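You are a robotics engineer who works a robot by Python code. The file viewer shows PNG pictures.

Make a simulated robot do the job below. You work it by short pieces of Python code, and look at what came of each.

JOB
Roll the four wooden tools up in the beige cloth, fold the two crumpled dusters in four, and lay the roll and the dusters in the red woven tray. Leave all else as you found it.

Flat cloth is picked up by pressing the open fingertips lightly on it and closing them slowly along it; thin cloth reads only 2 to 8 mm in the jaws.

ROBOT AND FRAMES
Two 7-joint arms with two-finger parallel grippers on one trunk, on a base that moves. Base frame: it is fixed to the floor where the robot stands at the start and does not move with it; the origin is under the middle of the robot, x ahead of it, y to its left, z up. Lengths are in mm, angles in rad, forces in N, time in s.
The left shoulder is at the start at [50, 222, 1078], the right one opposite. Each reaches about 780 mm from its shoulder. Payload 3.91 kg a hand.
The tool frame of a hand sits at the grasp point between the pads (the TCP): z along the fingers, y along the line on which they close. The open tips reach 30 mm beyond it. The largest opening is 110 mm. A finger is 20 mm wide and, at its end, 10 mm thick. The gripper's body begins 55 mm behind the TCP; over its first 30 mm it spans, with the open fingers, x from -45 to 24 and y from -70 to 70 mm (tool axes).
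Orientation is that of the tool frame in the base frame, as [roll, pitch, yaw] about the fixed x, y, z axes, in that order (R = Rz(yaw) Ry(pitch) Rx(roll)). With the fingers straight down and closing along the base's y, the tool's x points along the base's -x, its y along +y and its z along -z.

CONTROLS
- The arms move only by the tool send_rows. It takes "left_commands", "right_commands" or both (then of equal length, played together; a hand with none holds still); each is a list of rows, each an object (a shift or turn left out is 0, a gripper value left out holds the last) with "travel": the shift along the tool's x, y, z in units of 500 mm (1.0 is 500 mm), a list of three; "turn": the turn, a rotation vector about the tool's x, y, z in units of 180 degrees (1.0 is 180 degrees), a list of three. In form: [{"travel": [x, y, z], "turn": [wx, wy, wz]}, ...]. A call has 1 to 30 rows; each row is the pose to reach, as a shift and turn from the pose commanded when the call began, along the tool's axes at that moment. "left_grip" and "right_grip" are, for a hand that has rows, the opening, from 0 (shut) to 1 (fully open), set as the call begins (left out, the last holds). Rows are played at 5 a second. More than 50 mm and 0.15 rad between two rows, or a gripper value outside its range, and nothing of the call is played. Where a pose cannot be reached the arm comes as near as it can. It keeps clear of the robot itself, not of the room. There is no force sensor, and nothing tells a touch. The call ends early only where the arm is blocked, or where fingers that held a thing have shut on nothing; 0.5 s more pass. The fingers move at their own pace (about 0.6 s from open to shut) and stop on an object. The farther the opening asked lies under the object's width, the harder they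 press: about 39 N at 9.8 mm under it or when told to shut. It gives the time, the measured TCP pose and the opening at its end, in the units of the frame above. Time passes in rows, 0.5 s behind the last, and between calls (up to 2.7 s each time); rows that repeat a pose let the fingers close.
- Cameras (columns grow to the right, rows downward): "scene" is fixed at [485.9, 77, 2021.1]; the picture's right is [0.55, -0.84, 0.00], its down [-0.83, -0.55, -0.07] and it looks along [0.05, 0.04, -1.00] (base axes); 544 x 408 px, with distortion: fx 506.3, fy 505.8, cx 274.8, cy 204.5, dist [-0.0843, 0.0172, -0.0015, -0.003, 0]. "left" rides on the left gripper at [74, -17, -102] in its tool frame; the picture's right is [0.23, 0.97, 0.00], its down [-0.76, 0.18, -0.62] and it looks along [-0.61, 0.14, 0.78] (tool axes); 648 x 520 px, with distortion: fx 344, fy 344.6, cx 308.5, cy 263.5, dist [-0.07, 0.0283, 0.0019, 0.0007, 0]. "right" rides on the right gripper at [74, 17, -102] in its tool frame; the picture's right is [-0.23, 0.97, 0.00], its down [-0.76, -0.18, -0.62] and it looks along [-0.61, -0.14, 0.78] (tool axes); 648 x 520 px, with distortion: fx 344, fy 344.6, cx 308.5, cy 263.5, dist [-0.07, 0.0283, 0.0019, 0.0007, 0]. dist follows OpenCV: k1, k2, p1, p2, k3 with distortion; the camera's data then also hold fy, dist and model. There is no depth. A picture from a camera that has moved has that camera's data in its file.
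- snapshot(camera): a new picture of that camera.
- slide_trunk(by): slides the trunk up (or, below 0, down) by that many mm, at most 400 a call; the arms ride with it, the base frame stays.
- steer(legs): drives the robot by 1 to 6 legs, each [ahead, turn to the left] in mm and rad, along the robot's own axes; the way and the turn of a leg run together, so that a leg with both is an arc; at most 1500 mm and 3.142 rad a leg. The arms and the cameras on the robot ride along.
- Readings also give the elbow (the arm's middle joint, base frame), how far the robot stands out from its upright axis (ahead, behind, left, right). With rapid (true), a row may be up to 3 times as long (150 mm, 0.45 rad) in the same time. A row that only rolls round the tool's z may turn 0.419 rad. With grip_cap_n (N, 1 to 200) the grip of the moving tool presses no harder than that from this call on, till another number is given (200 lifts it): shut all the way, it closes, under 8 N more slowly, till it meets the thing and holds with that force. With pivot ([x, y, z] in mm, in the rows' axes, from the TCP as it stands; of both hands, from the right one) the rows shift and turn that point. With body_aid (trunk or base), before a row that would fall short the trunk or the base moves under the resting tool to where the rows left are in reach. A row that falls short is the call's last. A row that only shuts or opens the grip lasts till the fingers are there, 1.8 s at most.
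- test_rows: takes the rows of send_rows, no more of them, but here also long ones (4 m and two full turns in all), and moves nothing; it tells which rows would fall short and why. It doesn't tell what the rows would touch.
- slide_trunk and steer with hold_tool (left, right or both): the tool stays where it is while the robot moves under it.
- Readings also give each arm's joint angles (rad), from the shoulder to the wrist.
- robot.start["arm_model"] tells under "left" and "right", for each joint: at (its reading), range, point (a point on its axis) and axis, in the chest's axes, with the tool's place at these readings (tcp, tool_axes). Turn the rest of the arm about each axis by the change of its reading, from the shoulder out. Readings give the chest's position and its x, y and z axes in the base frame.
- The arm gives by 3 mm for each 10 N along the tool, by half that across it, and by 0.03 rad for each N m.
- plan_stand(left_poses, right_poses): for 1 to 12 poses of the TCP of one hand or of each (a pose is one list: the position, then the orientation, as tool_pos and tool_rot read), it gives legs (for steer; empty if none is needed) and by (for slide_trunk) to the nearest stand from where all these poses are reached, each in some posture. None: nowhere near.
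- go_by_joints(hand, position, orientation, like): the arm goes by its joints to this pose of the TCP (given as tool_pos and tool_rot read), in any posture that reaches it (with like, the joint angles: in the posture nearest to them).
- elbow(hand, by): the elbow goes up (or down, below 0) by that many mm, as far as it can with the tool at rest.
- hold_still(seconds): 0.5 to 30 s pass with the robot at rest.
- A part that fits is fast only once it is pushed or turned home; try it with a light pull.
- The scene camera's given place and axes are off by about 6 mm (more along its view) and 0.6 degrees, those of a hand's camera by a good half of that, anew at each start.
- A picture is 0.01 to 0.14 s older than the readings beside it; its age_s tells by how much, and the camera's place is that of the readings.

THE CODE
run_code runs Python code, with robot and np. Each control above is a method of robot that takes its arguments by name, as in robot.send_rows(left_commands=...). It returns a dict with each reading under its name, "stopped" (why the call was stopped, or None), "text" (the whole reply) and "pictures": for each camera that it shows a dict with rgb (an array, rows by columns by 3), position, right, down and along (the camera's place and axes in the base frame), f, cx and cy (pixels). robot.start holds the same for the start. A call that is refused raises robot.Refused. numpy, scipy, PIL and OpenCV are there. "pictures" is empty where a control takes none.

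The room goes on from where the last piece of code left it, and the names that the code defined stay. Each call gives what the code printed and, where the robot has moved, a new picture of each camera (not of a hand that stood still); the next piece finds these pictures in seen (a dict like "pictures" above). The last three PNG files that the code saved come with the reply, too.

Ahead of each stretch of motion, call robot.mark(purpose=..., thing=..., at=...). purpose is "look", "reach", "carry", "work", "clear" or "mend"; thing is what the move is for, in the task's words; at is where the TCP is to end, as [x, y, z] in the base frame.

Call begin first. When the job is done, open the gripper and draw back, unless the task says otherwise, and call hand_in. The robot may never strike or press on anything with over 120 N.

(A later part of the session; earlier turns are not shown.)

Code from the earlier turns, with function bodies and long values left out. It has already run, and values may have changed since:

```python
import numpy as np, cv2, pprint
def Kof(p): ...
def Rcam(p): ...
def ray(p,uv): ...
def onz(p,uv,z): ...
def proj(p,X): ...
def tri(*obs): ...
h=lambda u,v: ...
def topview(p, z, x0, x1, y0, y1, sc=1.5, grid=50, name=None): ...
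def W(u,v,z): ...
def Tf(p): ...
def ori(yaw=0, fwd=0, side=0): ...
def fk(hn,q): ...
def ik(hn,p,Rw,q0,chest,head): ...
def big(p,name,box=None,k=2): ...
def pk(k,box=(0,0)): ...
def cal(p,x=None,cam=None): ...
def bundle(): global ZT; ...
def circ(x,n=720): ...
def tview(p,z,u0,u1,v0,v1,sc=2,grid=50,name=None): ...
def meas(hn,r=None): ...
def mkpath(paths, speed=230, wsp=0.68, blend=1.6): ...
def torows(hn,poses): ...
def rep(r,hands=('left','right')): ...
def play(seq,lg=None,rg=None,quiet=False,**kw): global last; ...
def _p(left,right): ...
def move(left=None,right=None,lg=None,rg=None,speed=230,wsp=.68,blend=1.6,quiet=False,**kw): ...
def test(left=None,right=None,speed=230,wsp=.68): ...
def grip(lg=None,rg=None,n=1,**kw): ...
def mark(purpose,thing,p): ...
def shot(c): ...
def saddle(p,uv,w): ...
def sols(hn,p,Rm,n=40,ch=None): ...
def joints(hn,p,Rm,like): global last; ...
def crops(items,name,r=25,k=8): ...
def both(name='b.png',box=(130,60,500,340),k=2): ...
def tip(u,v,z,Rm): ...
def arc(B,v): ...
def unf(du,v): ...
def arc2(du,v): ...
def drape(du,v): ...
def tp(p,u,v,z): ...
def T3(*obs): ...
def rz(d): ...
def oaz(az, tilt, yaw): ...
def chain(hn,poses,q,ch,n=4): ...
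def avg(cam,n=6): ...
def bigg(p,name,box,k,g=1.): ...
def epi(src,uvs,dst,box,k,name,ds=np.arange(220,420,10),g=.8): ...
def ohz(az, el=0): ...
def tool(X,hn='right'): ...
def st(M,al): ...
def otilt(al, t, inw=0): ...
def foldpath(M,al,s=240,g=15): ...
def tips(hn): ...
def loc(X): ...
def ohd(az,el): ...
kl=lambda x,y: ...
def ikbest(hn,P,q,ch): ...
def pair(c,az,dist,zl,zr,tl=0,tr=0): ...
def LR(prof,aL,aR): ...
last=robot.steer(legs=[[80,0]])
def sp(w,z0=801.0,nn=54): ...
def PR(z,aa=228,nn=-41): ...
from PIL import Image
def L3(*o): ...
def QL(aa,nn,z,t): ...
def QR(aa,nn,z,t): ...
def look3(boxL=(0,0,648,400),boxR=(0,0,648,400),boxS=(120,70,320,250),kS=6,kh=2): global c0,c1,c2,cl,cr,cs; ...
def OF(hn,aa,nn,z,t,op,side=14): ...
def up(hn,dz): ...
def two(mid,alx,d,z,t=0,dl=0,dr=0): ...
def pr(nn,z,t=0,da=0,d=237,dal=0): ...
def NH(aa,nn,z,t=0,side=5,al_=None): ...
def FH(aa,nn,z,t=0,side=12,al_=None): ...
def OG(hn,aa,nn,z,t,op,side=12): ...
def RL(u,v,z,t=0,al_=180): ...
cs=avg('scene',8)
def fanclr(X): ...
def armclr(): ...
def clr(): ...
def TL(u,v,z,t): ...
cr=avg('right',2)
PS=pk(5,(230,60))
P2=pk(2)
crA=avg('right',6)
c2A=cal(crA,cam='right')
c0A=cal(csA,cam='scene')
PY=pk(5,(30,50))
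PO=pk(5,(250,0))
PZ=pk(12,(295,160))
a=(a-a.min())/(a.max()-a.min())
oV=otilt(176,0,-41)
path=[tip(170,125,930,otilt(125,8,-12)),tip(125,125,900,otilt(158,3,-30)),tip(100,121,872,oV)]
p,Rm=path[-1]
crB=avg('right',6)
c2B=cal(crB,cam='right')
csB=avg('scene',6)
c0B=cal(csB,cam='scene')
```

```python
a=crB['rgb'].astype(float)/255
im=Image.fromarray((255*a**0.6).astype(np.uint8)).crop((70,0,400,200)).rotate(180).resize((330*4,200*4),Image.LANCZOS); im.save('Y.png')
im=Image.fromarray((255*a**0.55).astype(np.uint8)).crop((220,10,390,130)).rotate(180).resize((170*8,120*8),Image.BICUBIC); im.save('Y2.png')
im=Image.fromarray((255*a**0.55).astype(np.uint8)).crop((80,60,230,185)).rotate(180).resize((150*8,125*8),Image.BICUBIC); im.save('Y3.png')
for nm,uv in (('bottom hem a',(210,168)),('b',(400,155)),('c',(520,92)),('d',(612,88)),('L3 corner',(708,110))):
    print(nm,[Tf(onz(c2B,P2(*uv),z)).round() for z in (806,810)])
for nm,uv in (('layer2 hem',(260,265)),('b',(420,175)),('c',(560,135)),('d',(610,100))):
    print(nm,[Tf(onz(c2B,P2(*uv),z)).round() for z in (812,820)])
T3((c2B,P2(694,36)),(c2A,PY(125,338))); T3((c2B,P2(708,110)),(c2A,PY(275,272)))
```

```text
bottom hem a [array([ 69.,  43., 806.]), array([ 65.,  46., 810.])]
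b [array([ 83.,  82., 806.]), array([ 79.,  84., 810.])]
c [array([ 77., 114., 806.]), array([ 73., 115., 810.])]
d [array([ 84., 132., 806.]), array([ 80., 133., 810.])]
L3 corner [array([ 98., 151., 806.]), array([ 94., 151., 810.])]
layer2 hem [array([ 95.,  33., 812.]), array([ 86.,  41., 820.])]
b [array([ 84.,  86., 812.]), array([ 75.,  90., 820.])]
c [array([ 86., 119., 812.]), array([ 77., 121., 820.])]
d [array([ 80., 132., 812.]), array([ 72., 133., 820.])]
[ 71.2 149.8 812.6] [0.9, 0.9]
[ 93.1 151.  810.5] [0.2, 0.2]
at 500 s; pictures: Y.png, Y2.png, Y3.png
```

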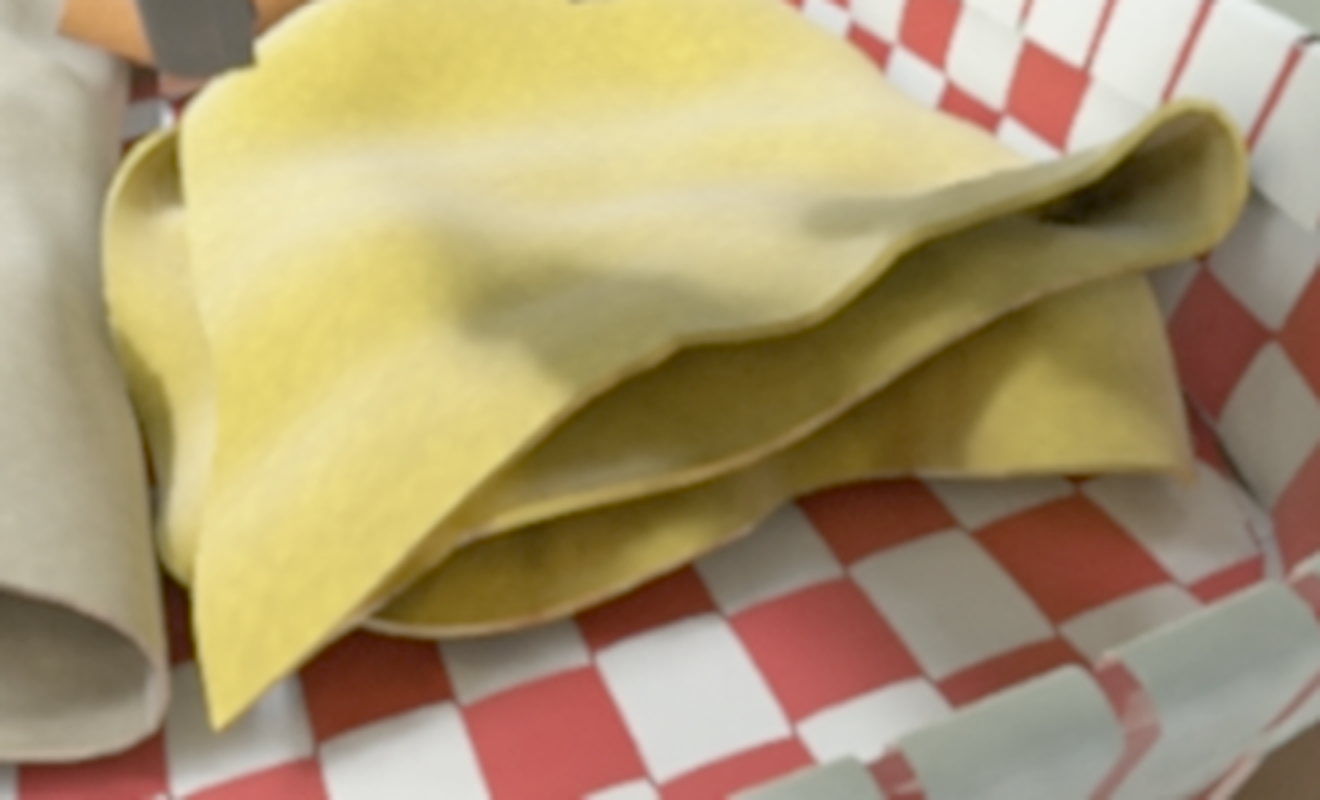

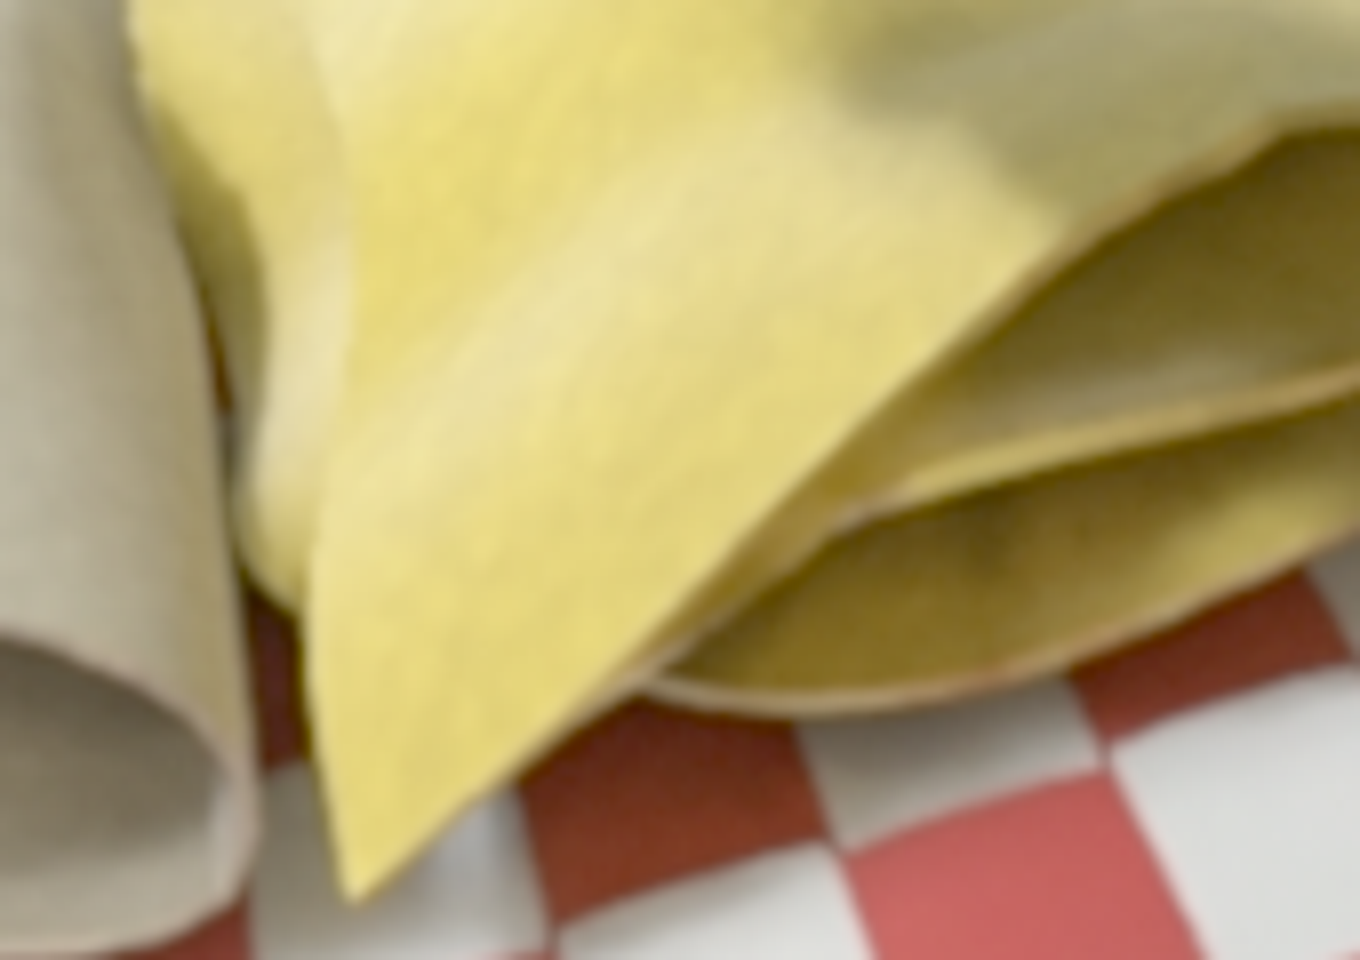

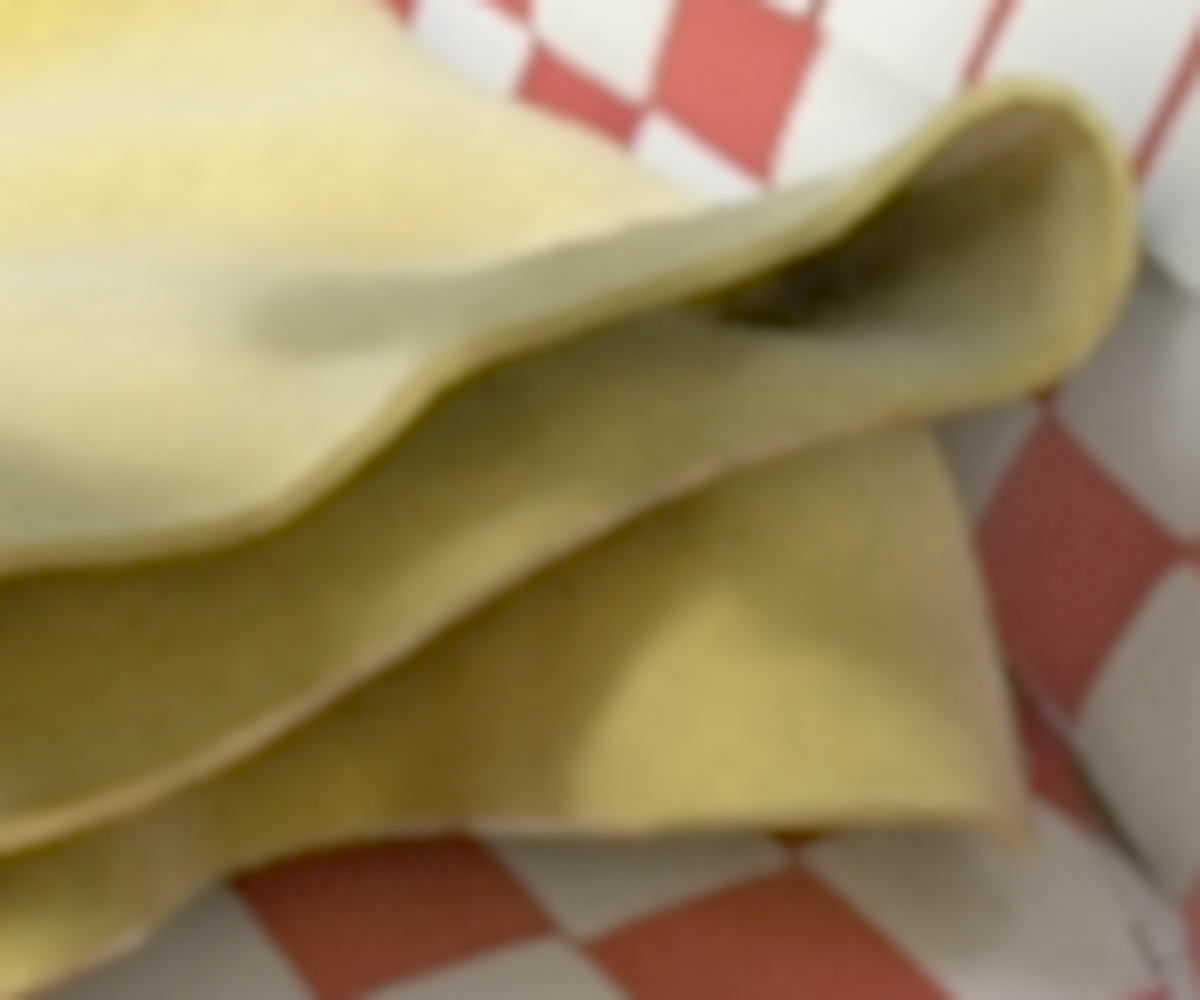

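```python
import cv2
def floorfit(picA,picB,box,zs):
    out=[]
    for z in zs:
        U,V=np.meshgrid(np.arange(box[0],box[1],.7),np.arange(box[2],box[3],.7))
        P=np.array([W(u,v,z) for u,v in zip(U.ravel(),V.ravel())])
        vals=[]
        for p in (picA,picB):
            d=P-np.array(p['position']); X=np.stack([d@np.array(p['right']),d@np.array(p['down']),d@np.array(p['along'])],1)
            K=np.array([[p['f'],0,p['cx']],[0,p.get('fy',p['f']),p['cy']],[0,0,1]],float)
            uv,_=cv2.projectPoints(X,np.zeros(3),np.zeros(3),K,np.array(p['dist'],float)); uv=uv[:,0].astype(np.float32)
            rgb=p['rgb'].astype(np.float32); g=rgb[...,1]/(rgb[...,0]+5)
            vals.append(cv2.remap(g,uv[:,0].reshape(U.shape),uv[:,1].reshape(U.shape),cv2.INTER_LINEAR).ravel())
        out.append((z,round(float(np.corrcoef(*vals)[0,1]),3)))
    return out
print(floorfit(c2A,c2B,(48,66,70,130),np.arange(800,812,1.)))
for nm,uv in (('yellow spine',(500,300)),('y2',(487,305)),('y3',(510,350)),('bulge',(512,245)),('orange spine',(595,310)),('o2',(570,270)),('o3',(605,380))):
    print(nm,[Tf(onz(c2A,P2(*uv),z)).round() for z in (808,816,824)])
im=tview(c2A,812,40,260,0,180,sc=5,grid=20,name='T.png')
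```

```text
[(np.float64(800.0), 0.116), (np.float64(801.0), 0.098), (np.float64(802.0), 0.067), (np.float64(803.0), 0.06), (np.float64(804.0), 0.075), (np.float64(805.0), 0.07), (np.float64(806.0), 0.016), (np.float64(807.0), -0.068), (np.float64(808.0), -0.138), (np.float64(809.0), -0.197), (np.float64(810.0), -0.283), (np.float64(811.0), -0.381)]
yellow spine [array([188.,  91., 808.]), array([188.,  93., 816.]), array([189.,  95., 824.])]
y2 [array([182.,  90., 808.]), array([183.,  92., 816.]), array([184.,  95., 824.])]
y3 [array([185.,  71., 808.]), array([186.,  74., 816.]), array([187.,  77., 824.])]
bulge [array([198., 108., 808.]), array([198., 110., 816.]), array([199., 112., 824.])]
orange spine [array([221.,  77., 808.]), array([221.,  80., 816.]), array([221.,  83., 824.])]
o2 [array([216.,  94., 808.]), array([216.,  97., 816.]), array([216.,  99., 824.])]
o3 [array([218.,  48., 808.]), array([218.,  52., 816.]), array([218.,  55., 824.])]
at 500 s; pictures: T.png
```

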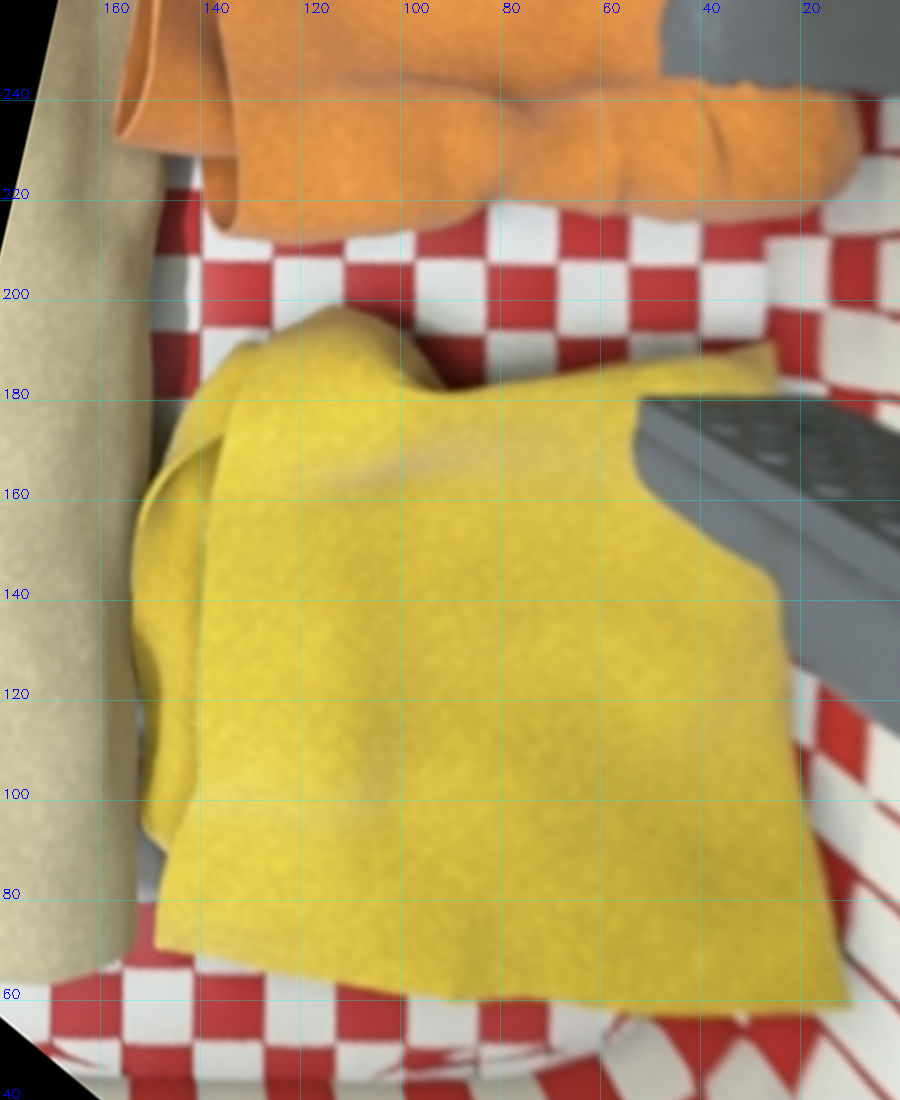

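```python
tview(c2A,805,40,110,30,180,sc=7,grid=10,name='TA.png');tview(c2B,805,40,110,30,180,sc=7,grid=10,name='TB.png');tview(c0B,805,40,260,0,180,sc=5,grid=20,name='TS.png')
print(Tf(c2A['position']),Tf(c2B['position']))
```

```text
[ 215.9  169.9 1066.6] [-38.8 145.9 924.8]
at 500 s; pictures: TA.png, TB.png, TS.png
```

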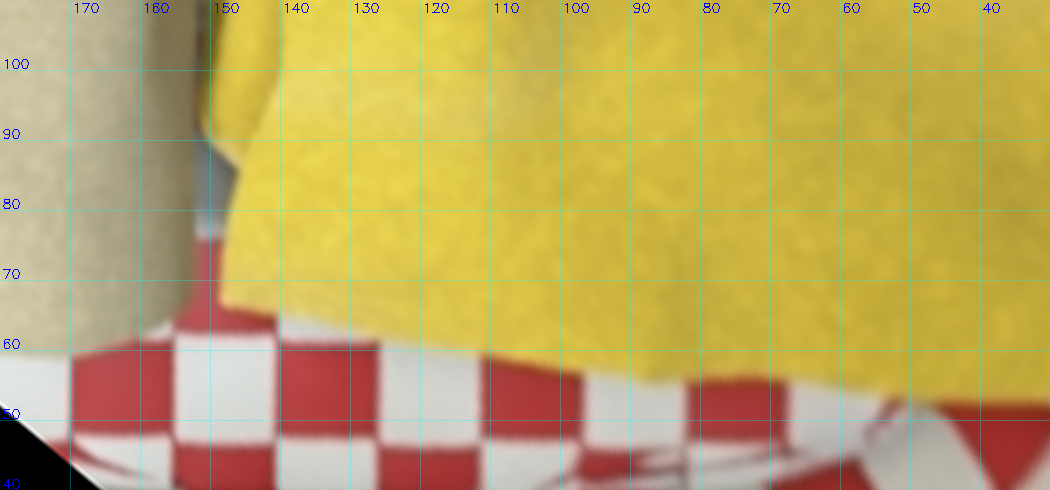

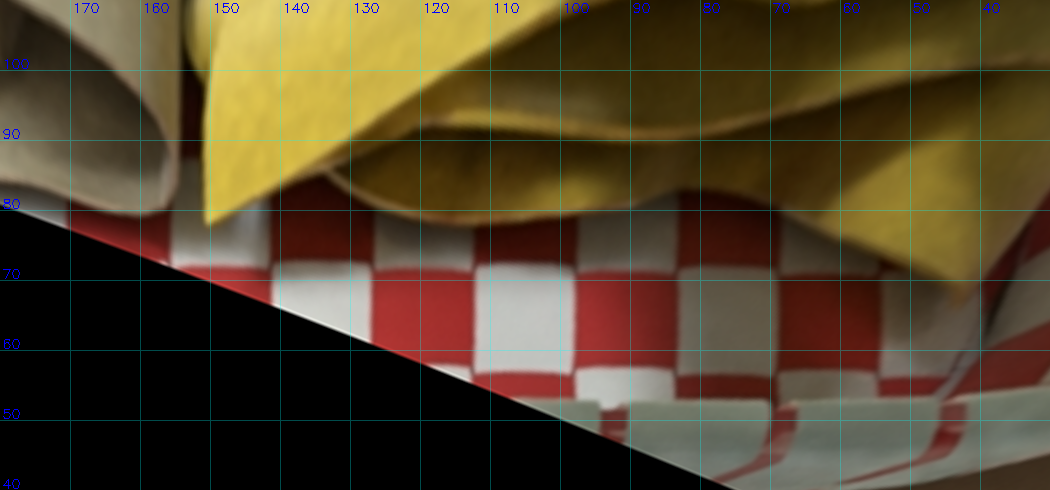

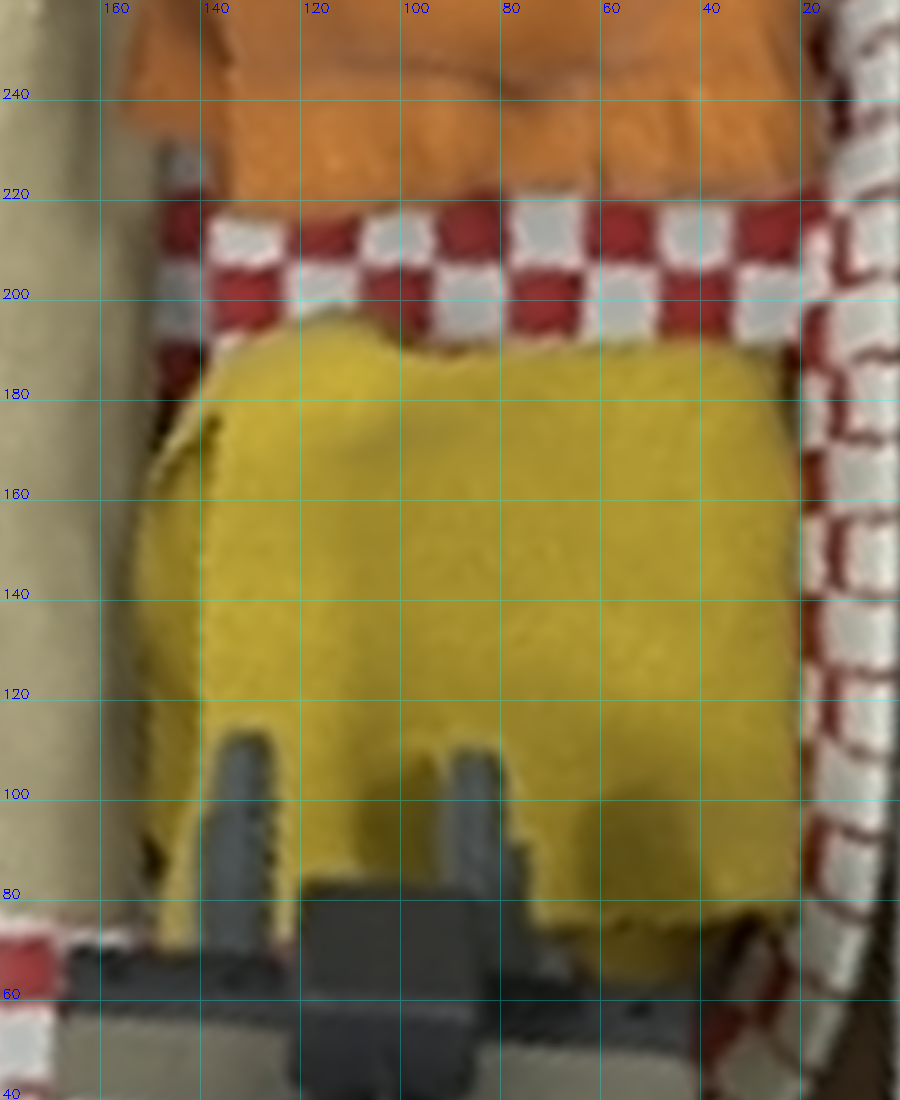

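```python
path=[tip(125,110,895,otilt(150,0,-26)),tip(153,92,890,otilt(112,-2,-7)),TL(161,82,865,-2.5),TL(161,82,835,-2.5)]
r=test(right=path+[TL(161,82,805.5,-2.5)])
if 'every row is in reach' in r['text']:
    mark('mend','folded yellow duster',TL(161,82,805.5,-2.5)[0])
    seq=mkpath(_p(None,path),200,.68,1.6)
    seq['right']=list(seq['right'])+[TL(161,82,818,-2.5),TL(161,82,809,-2.5),TL(161,82,805.5,-2.5)]
    play(seq,None,70)
    clr(); print(tips('right'))
    look3(boxS=(230,60,450,290),kS=5)
    bigg(cr,'R.png',(0,0,648,400),2);bigg(cs,'S.png',(230,60,450,290),5)
```

```text
16 rows: every row is in reach
t 503.4 stopped None chest z 1232.8
  right [162.1  81.5 836.4] err [-0.2 -0.5  0.9] rot err 0.2 open 70.0 q [1.077, 1.075, -1.567, 1.403, 1.415, -1.152, 1.929] elbow [ -76.     7.5 1157. ]
fan clearance to axis: elbow, forearm, wrist [180, 125, 98, 131]
[161.   82.  805.5]
at 503 s; pictures: scene, right, L.png, R.png, S.png
```

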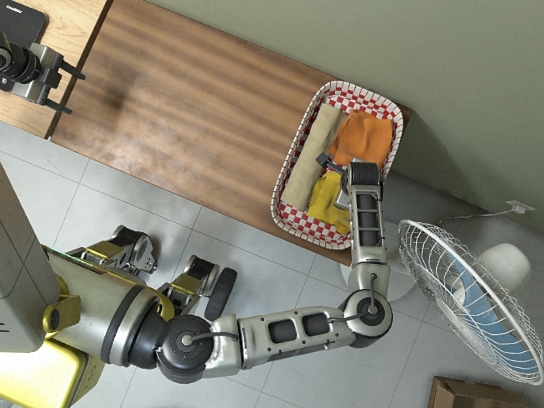

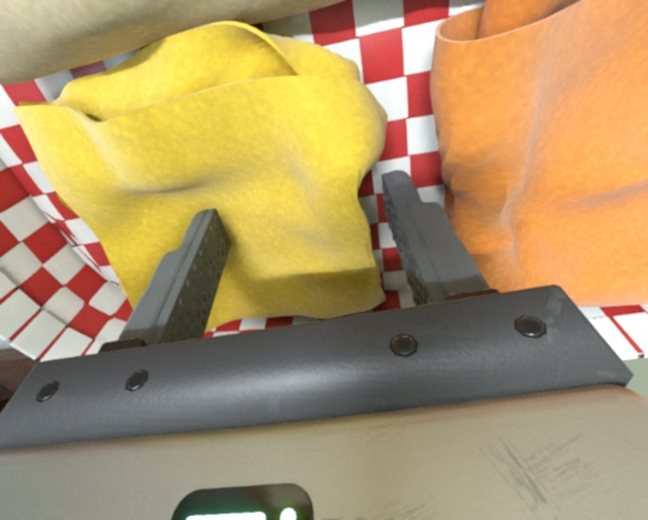

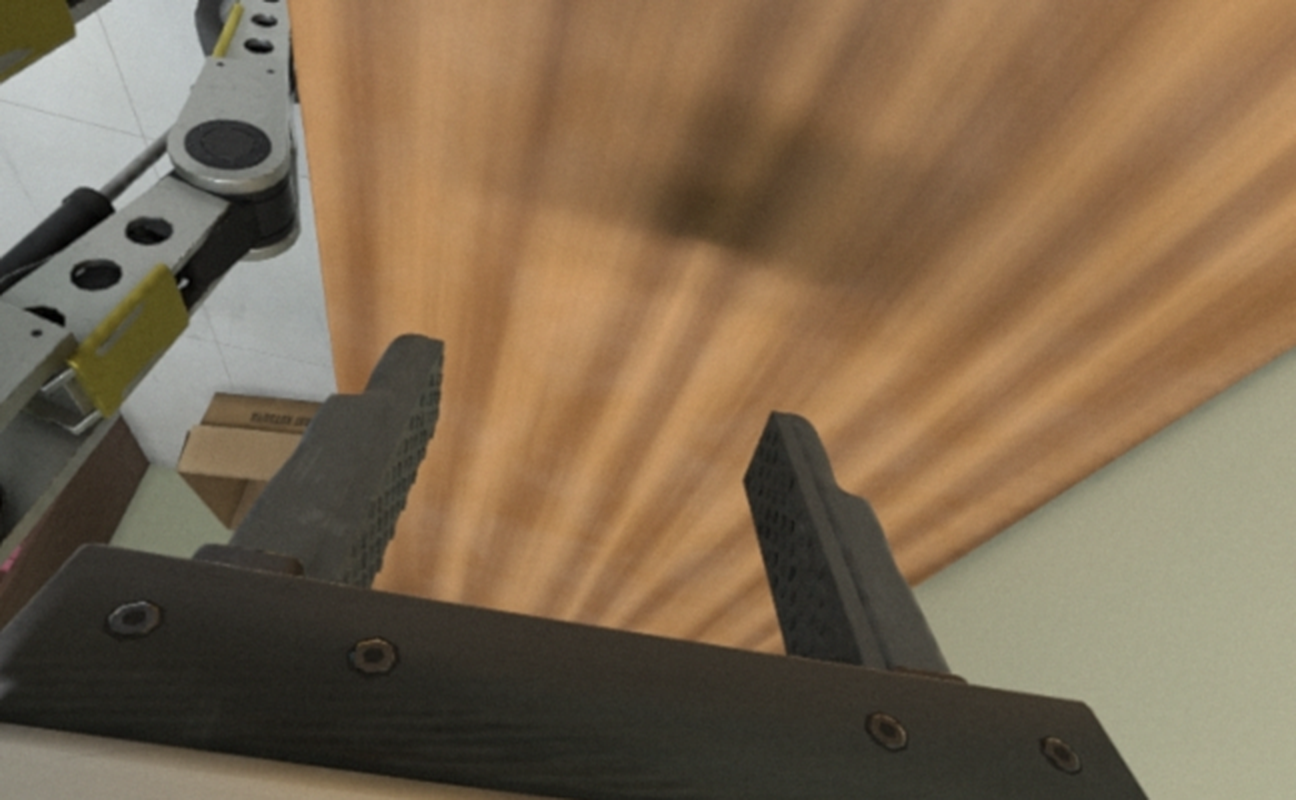

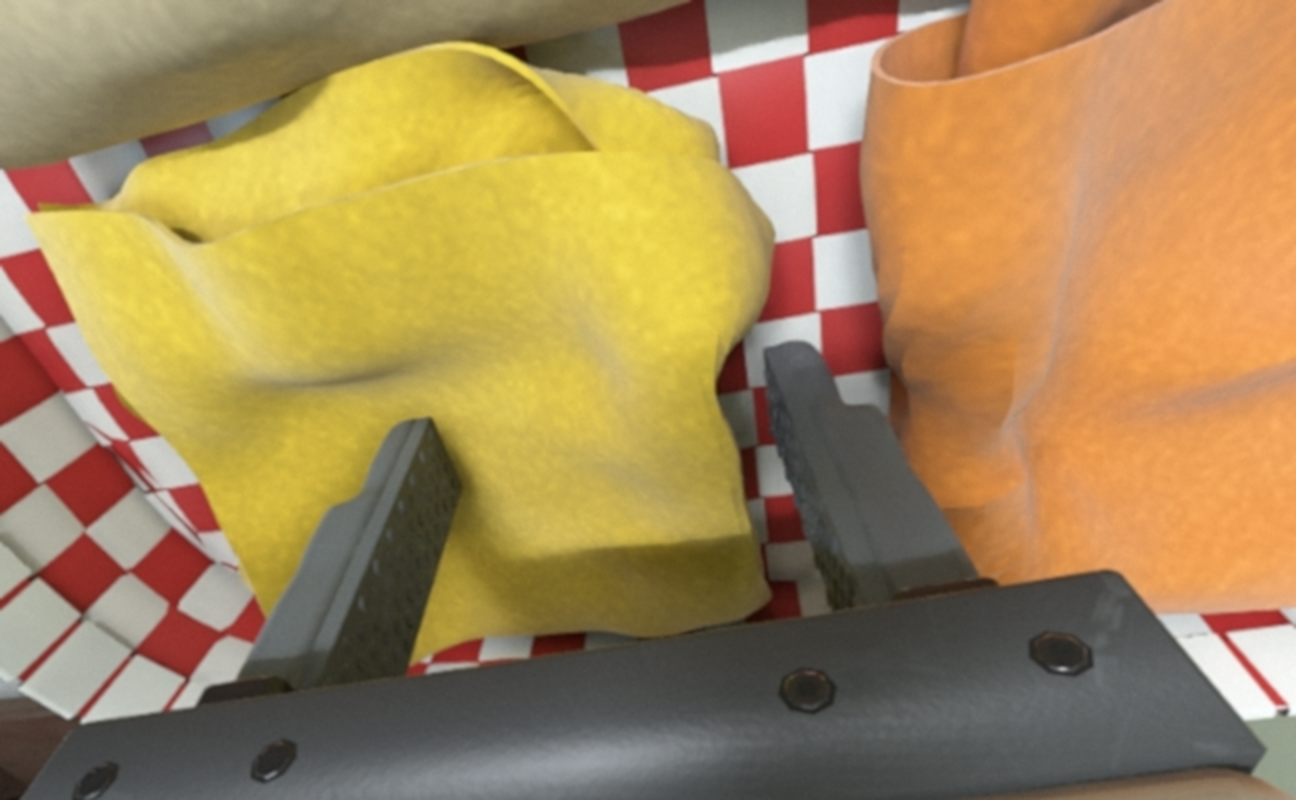

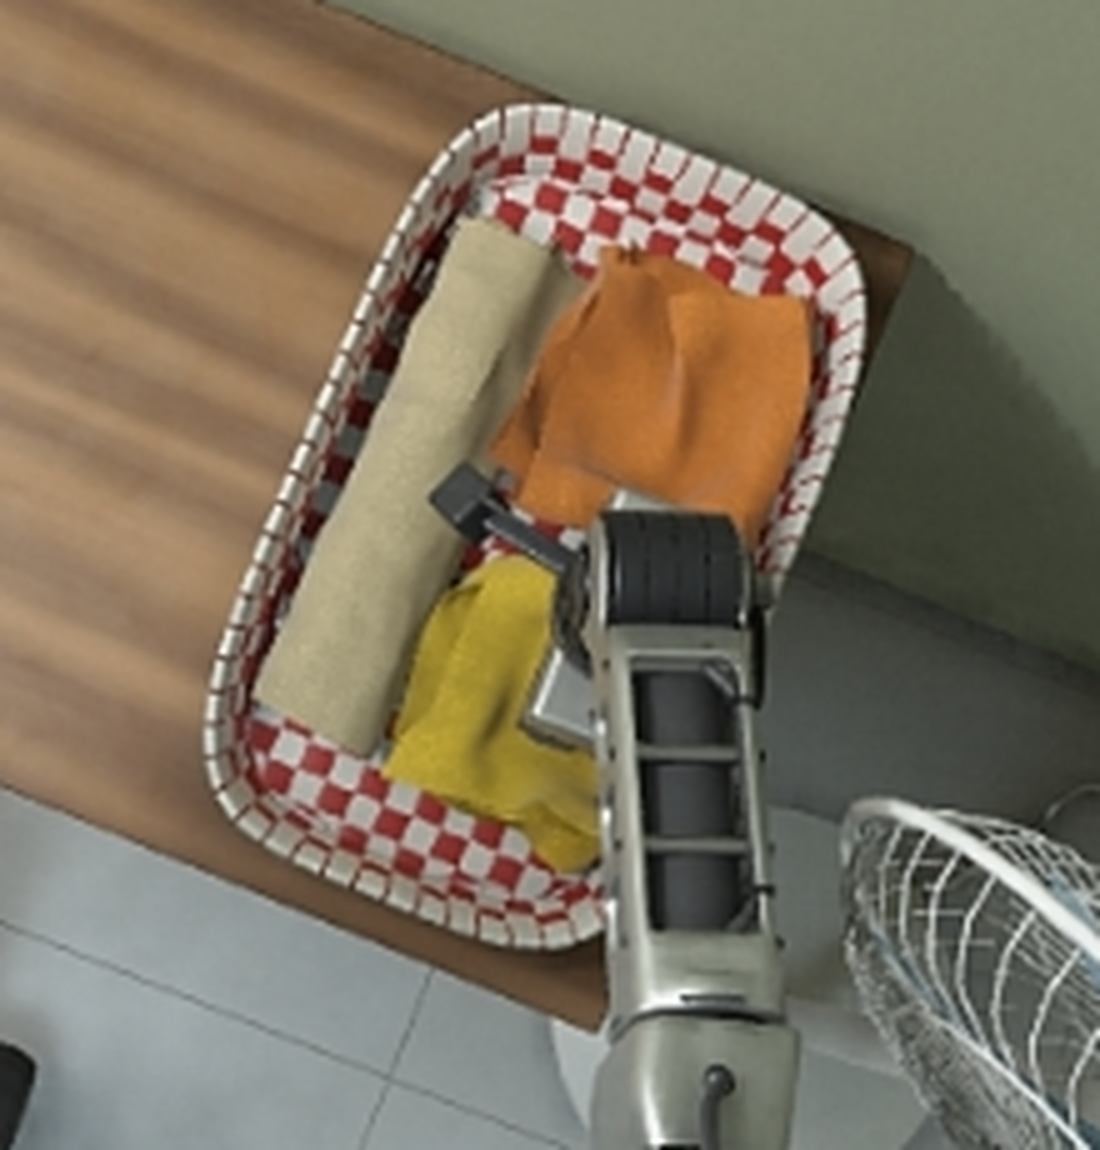

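```python
play({'right':[TL(161,82,805,-2.5)]*12},None,0,grip_cap_n=12)
for i in range(2):
    o=last['right_opening']
    if o>11: grip(rg=0,grip_cap_n=12,n=1)
look3(boxS=(230,60,450,290),kS=5)
bigg(cr,'R.png',(0,0,648,400),2);bigg(cs,'S.png',(230,60,450,290),5)
```

```text
t 510.4 stopped None chest z 1232.8
  right [161.7  81.7 837.2] err [-0.6 -0.3  2.2] rot err 0.2 open 5.4 q [1.072, 1.08, -1.56, 1.412, 1.41, -1.15, 1.934] elbow [ -77.1    6.7 1158. ]
at 510 s; pictures: scene, right, L.png, R.png, S.png
```

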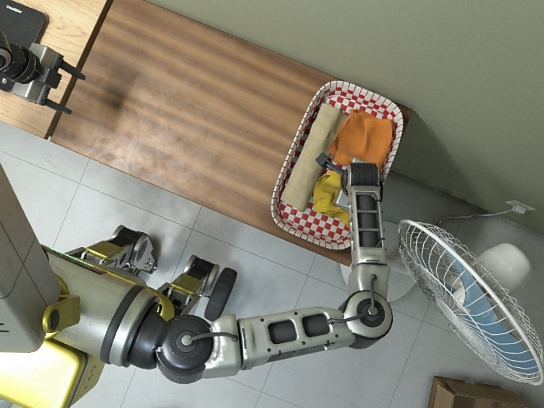

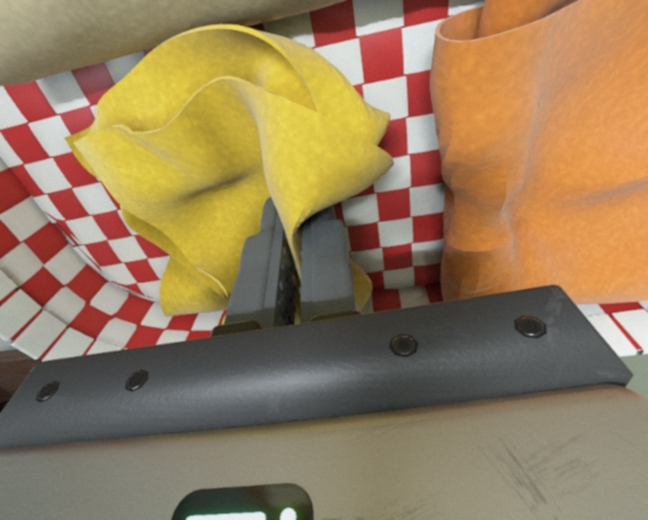

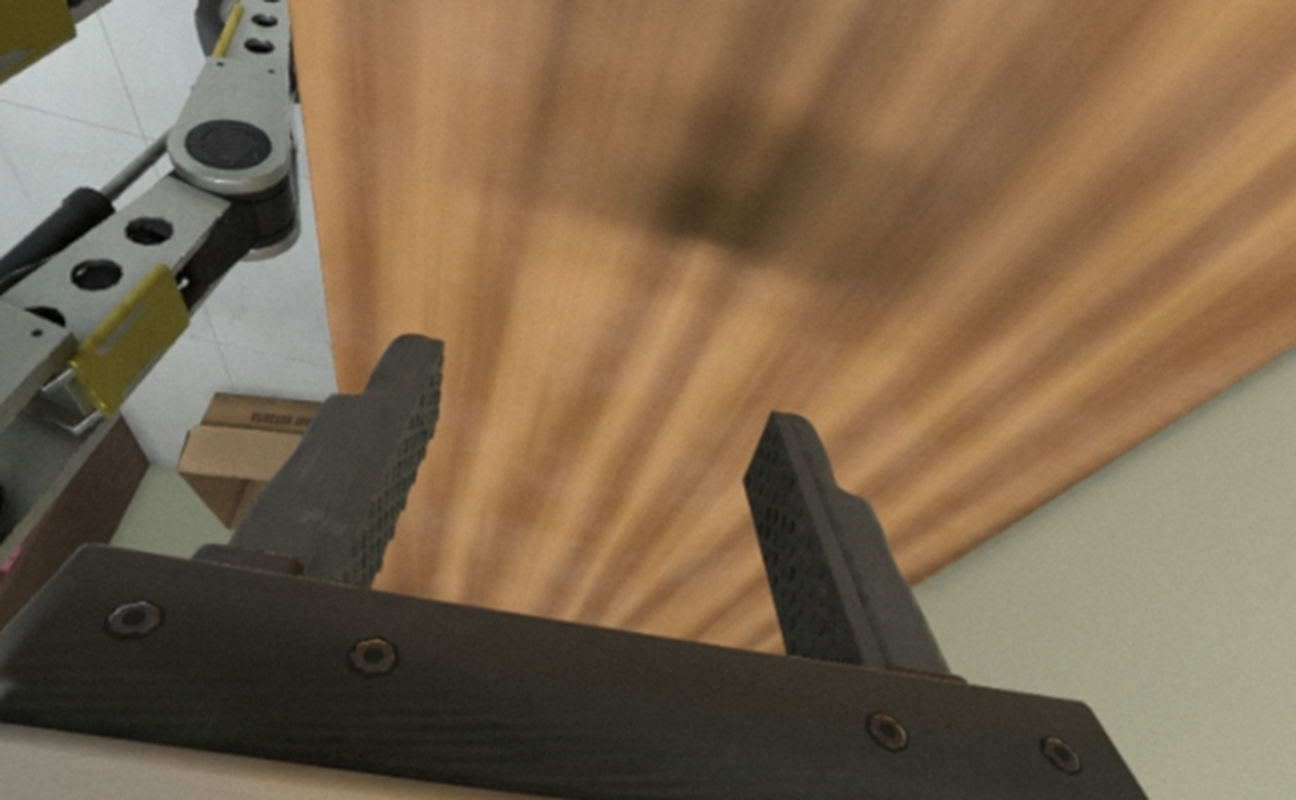

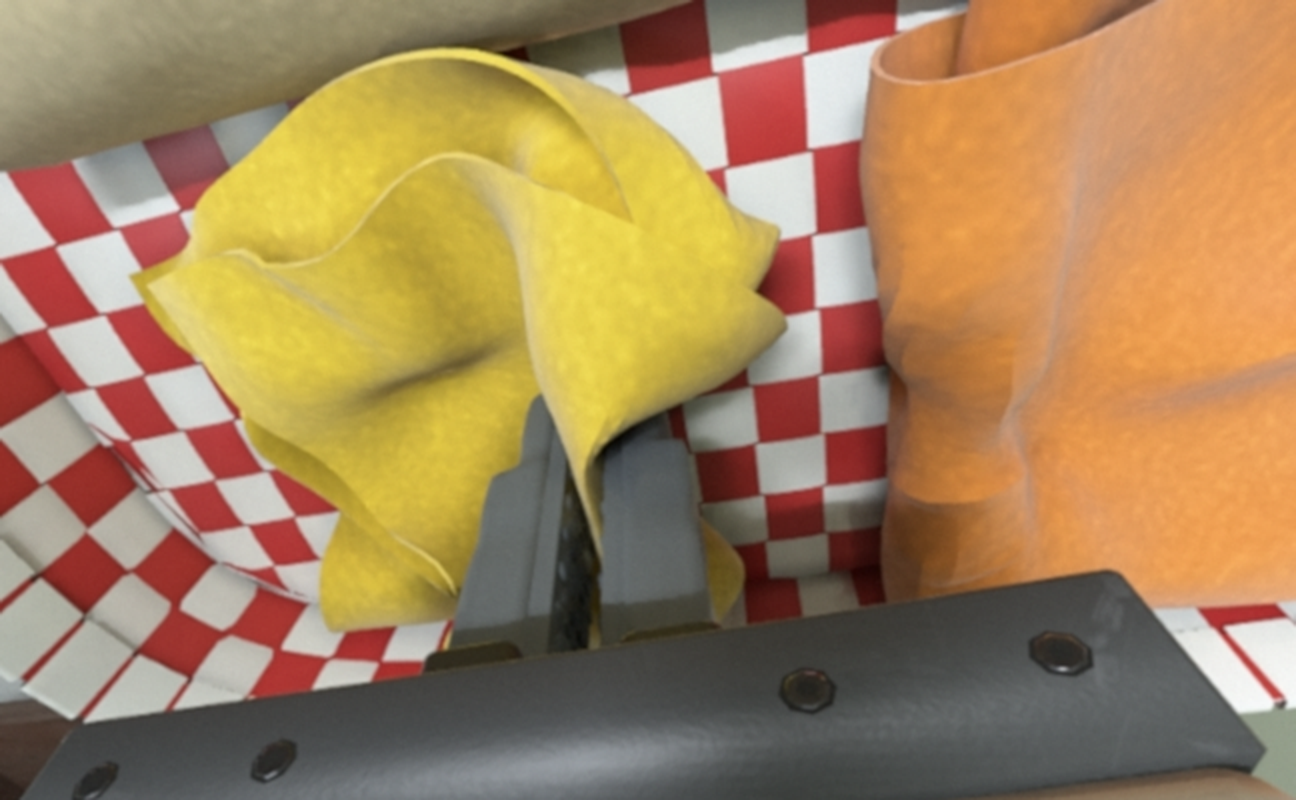

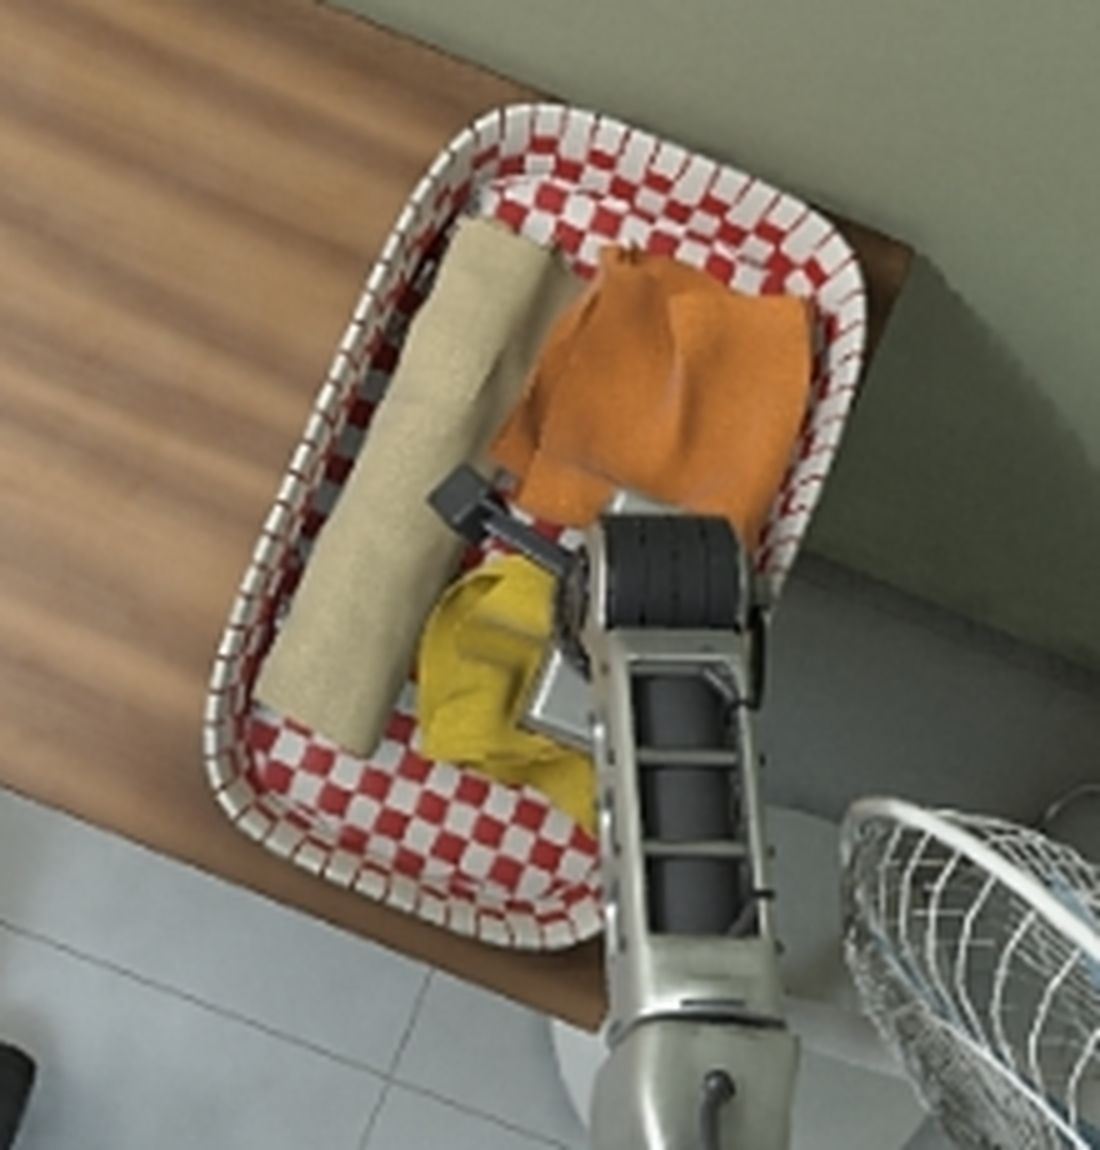

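```python
path=[TL(160,83,835,-5),TL(145,84,880,-10),TL(112,85,922,-18),TL(80,86,945,-24)]
r=test(right=path)
if 'every row is in reach' in r['text']:
    mark('mend','folded yellow duster',path[-1][0])
    move(right=path,speed=130,wsp=.5,grip_cap_n=14)
    clr()
    look3(boxS=(230,60,450,290),kS=5)
    bigg(cr,'R.png',(130,0,480,330),4);bigg(cs,'S.png',(270,150,400,270),9)
```

```text
6 rows: every row is in reach
t 512.3 stopped None chest z 1232.8
  right [ 91.4  85.3 972.8] err [-0.8 -0.7  0.4] rot err 0.3 open 5.2 q [1.269, 1.215, -1.468, 1.63, 1.625, -1.78, 1.99] elbow [ -98.   -11.7 1198. ]
fan clearance to axis: elbow, forearm, wrist [193, 143, 128, 167]
at 512 s; pictures: scene, right, L.png, R.png, S.png
```

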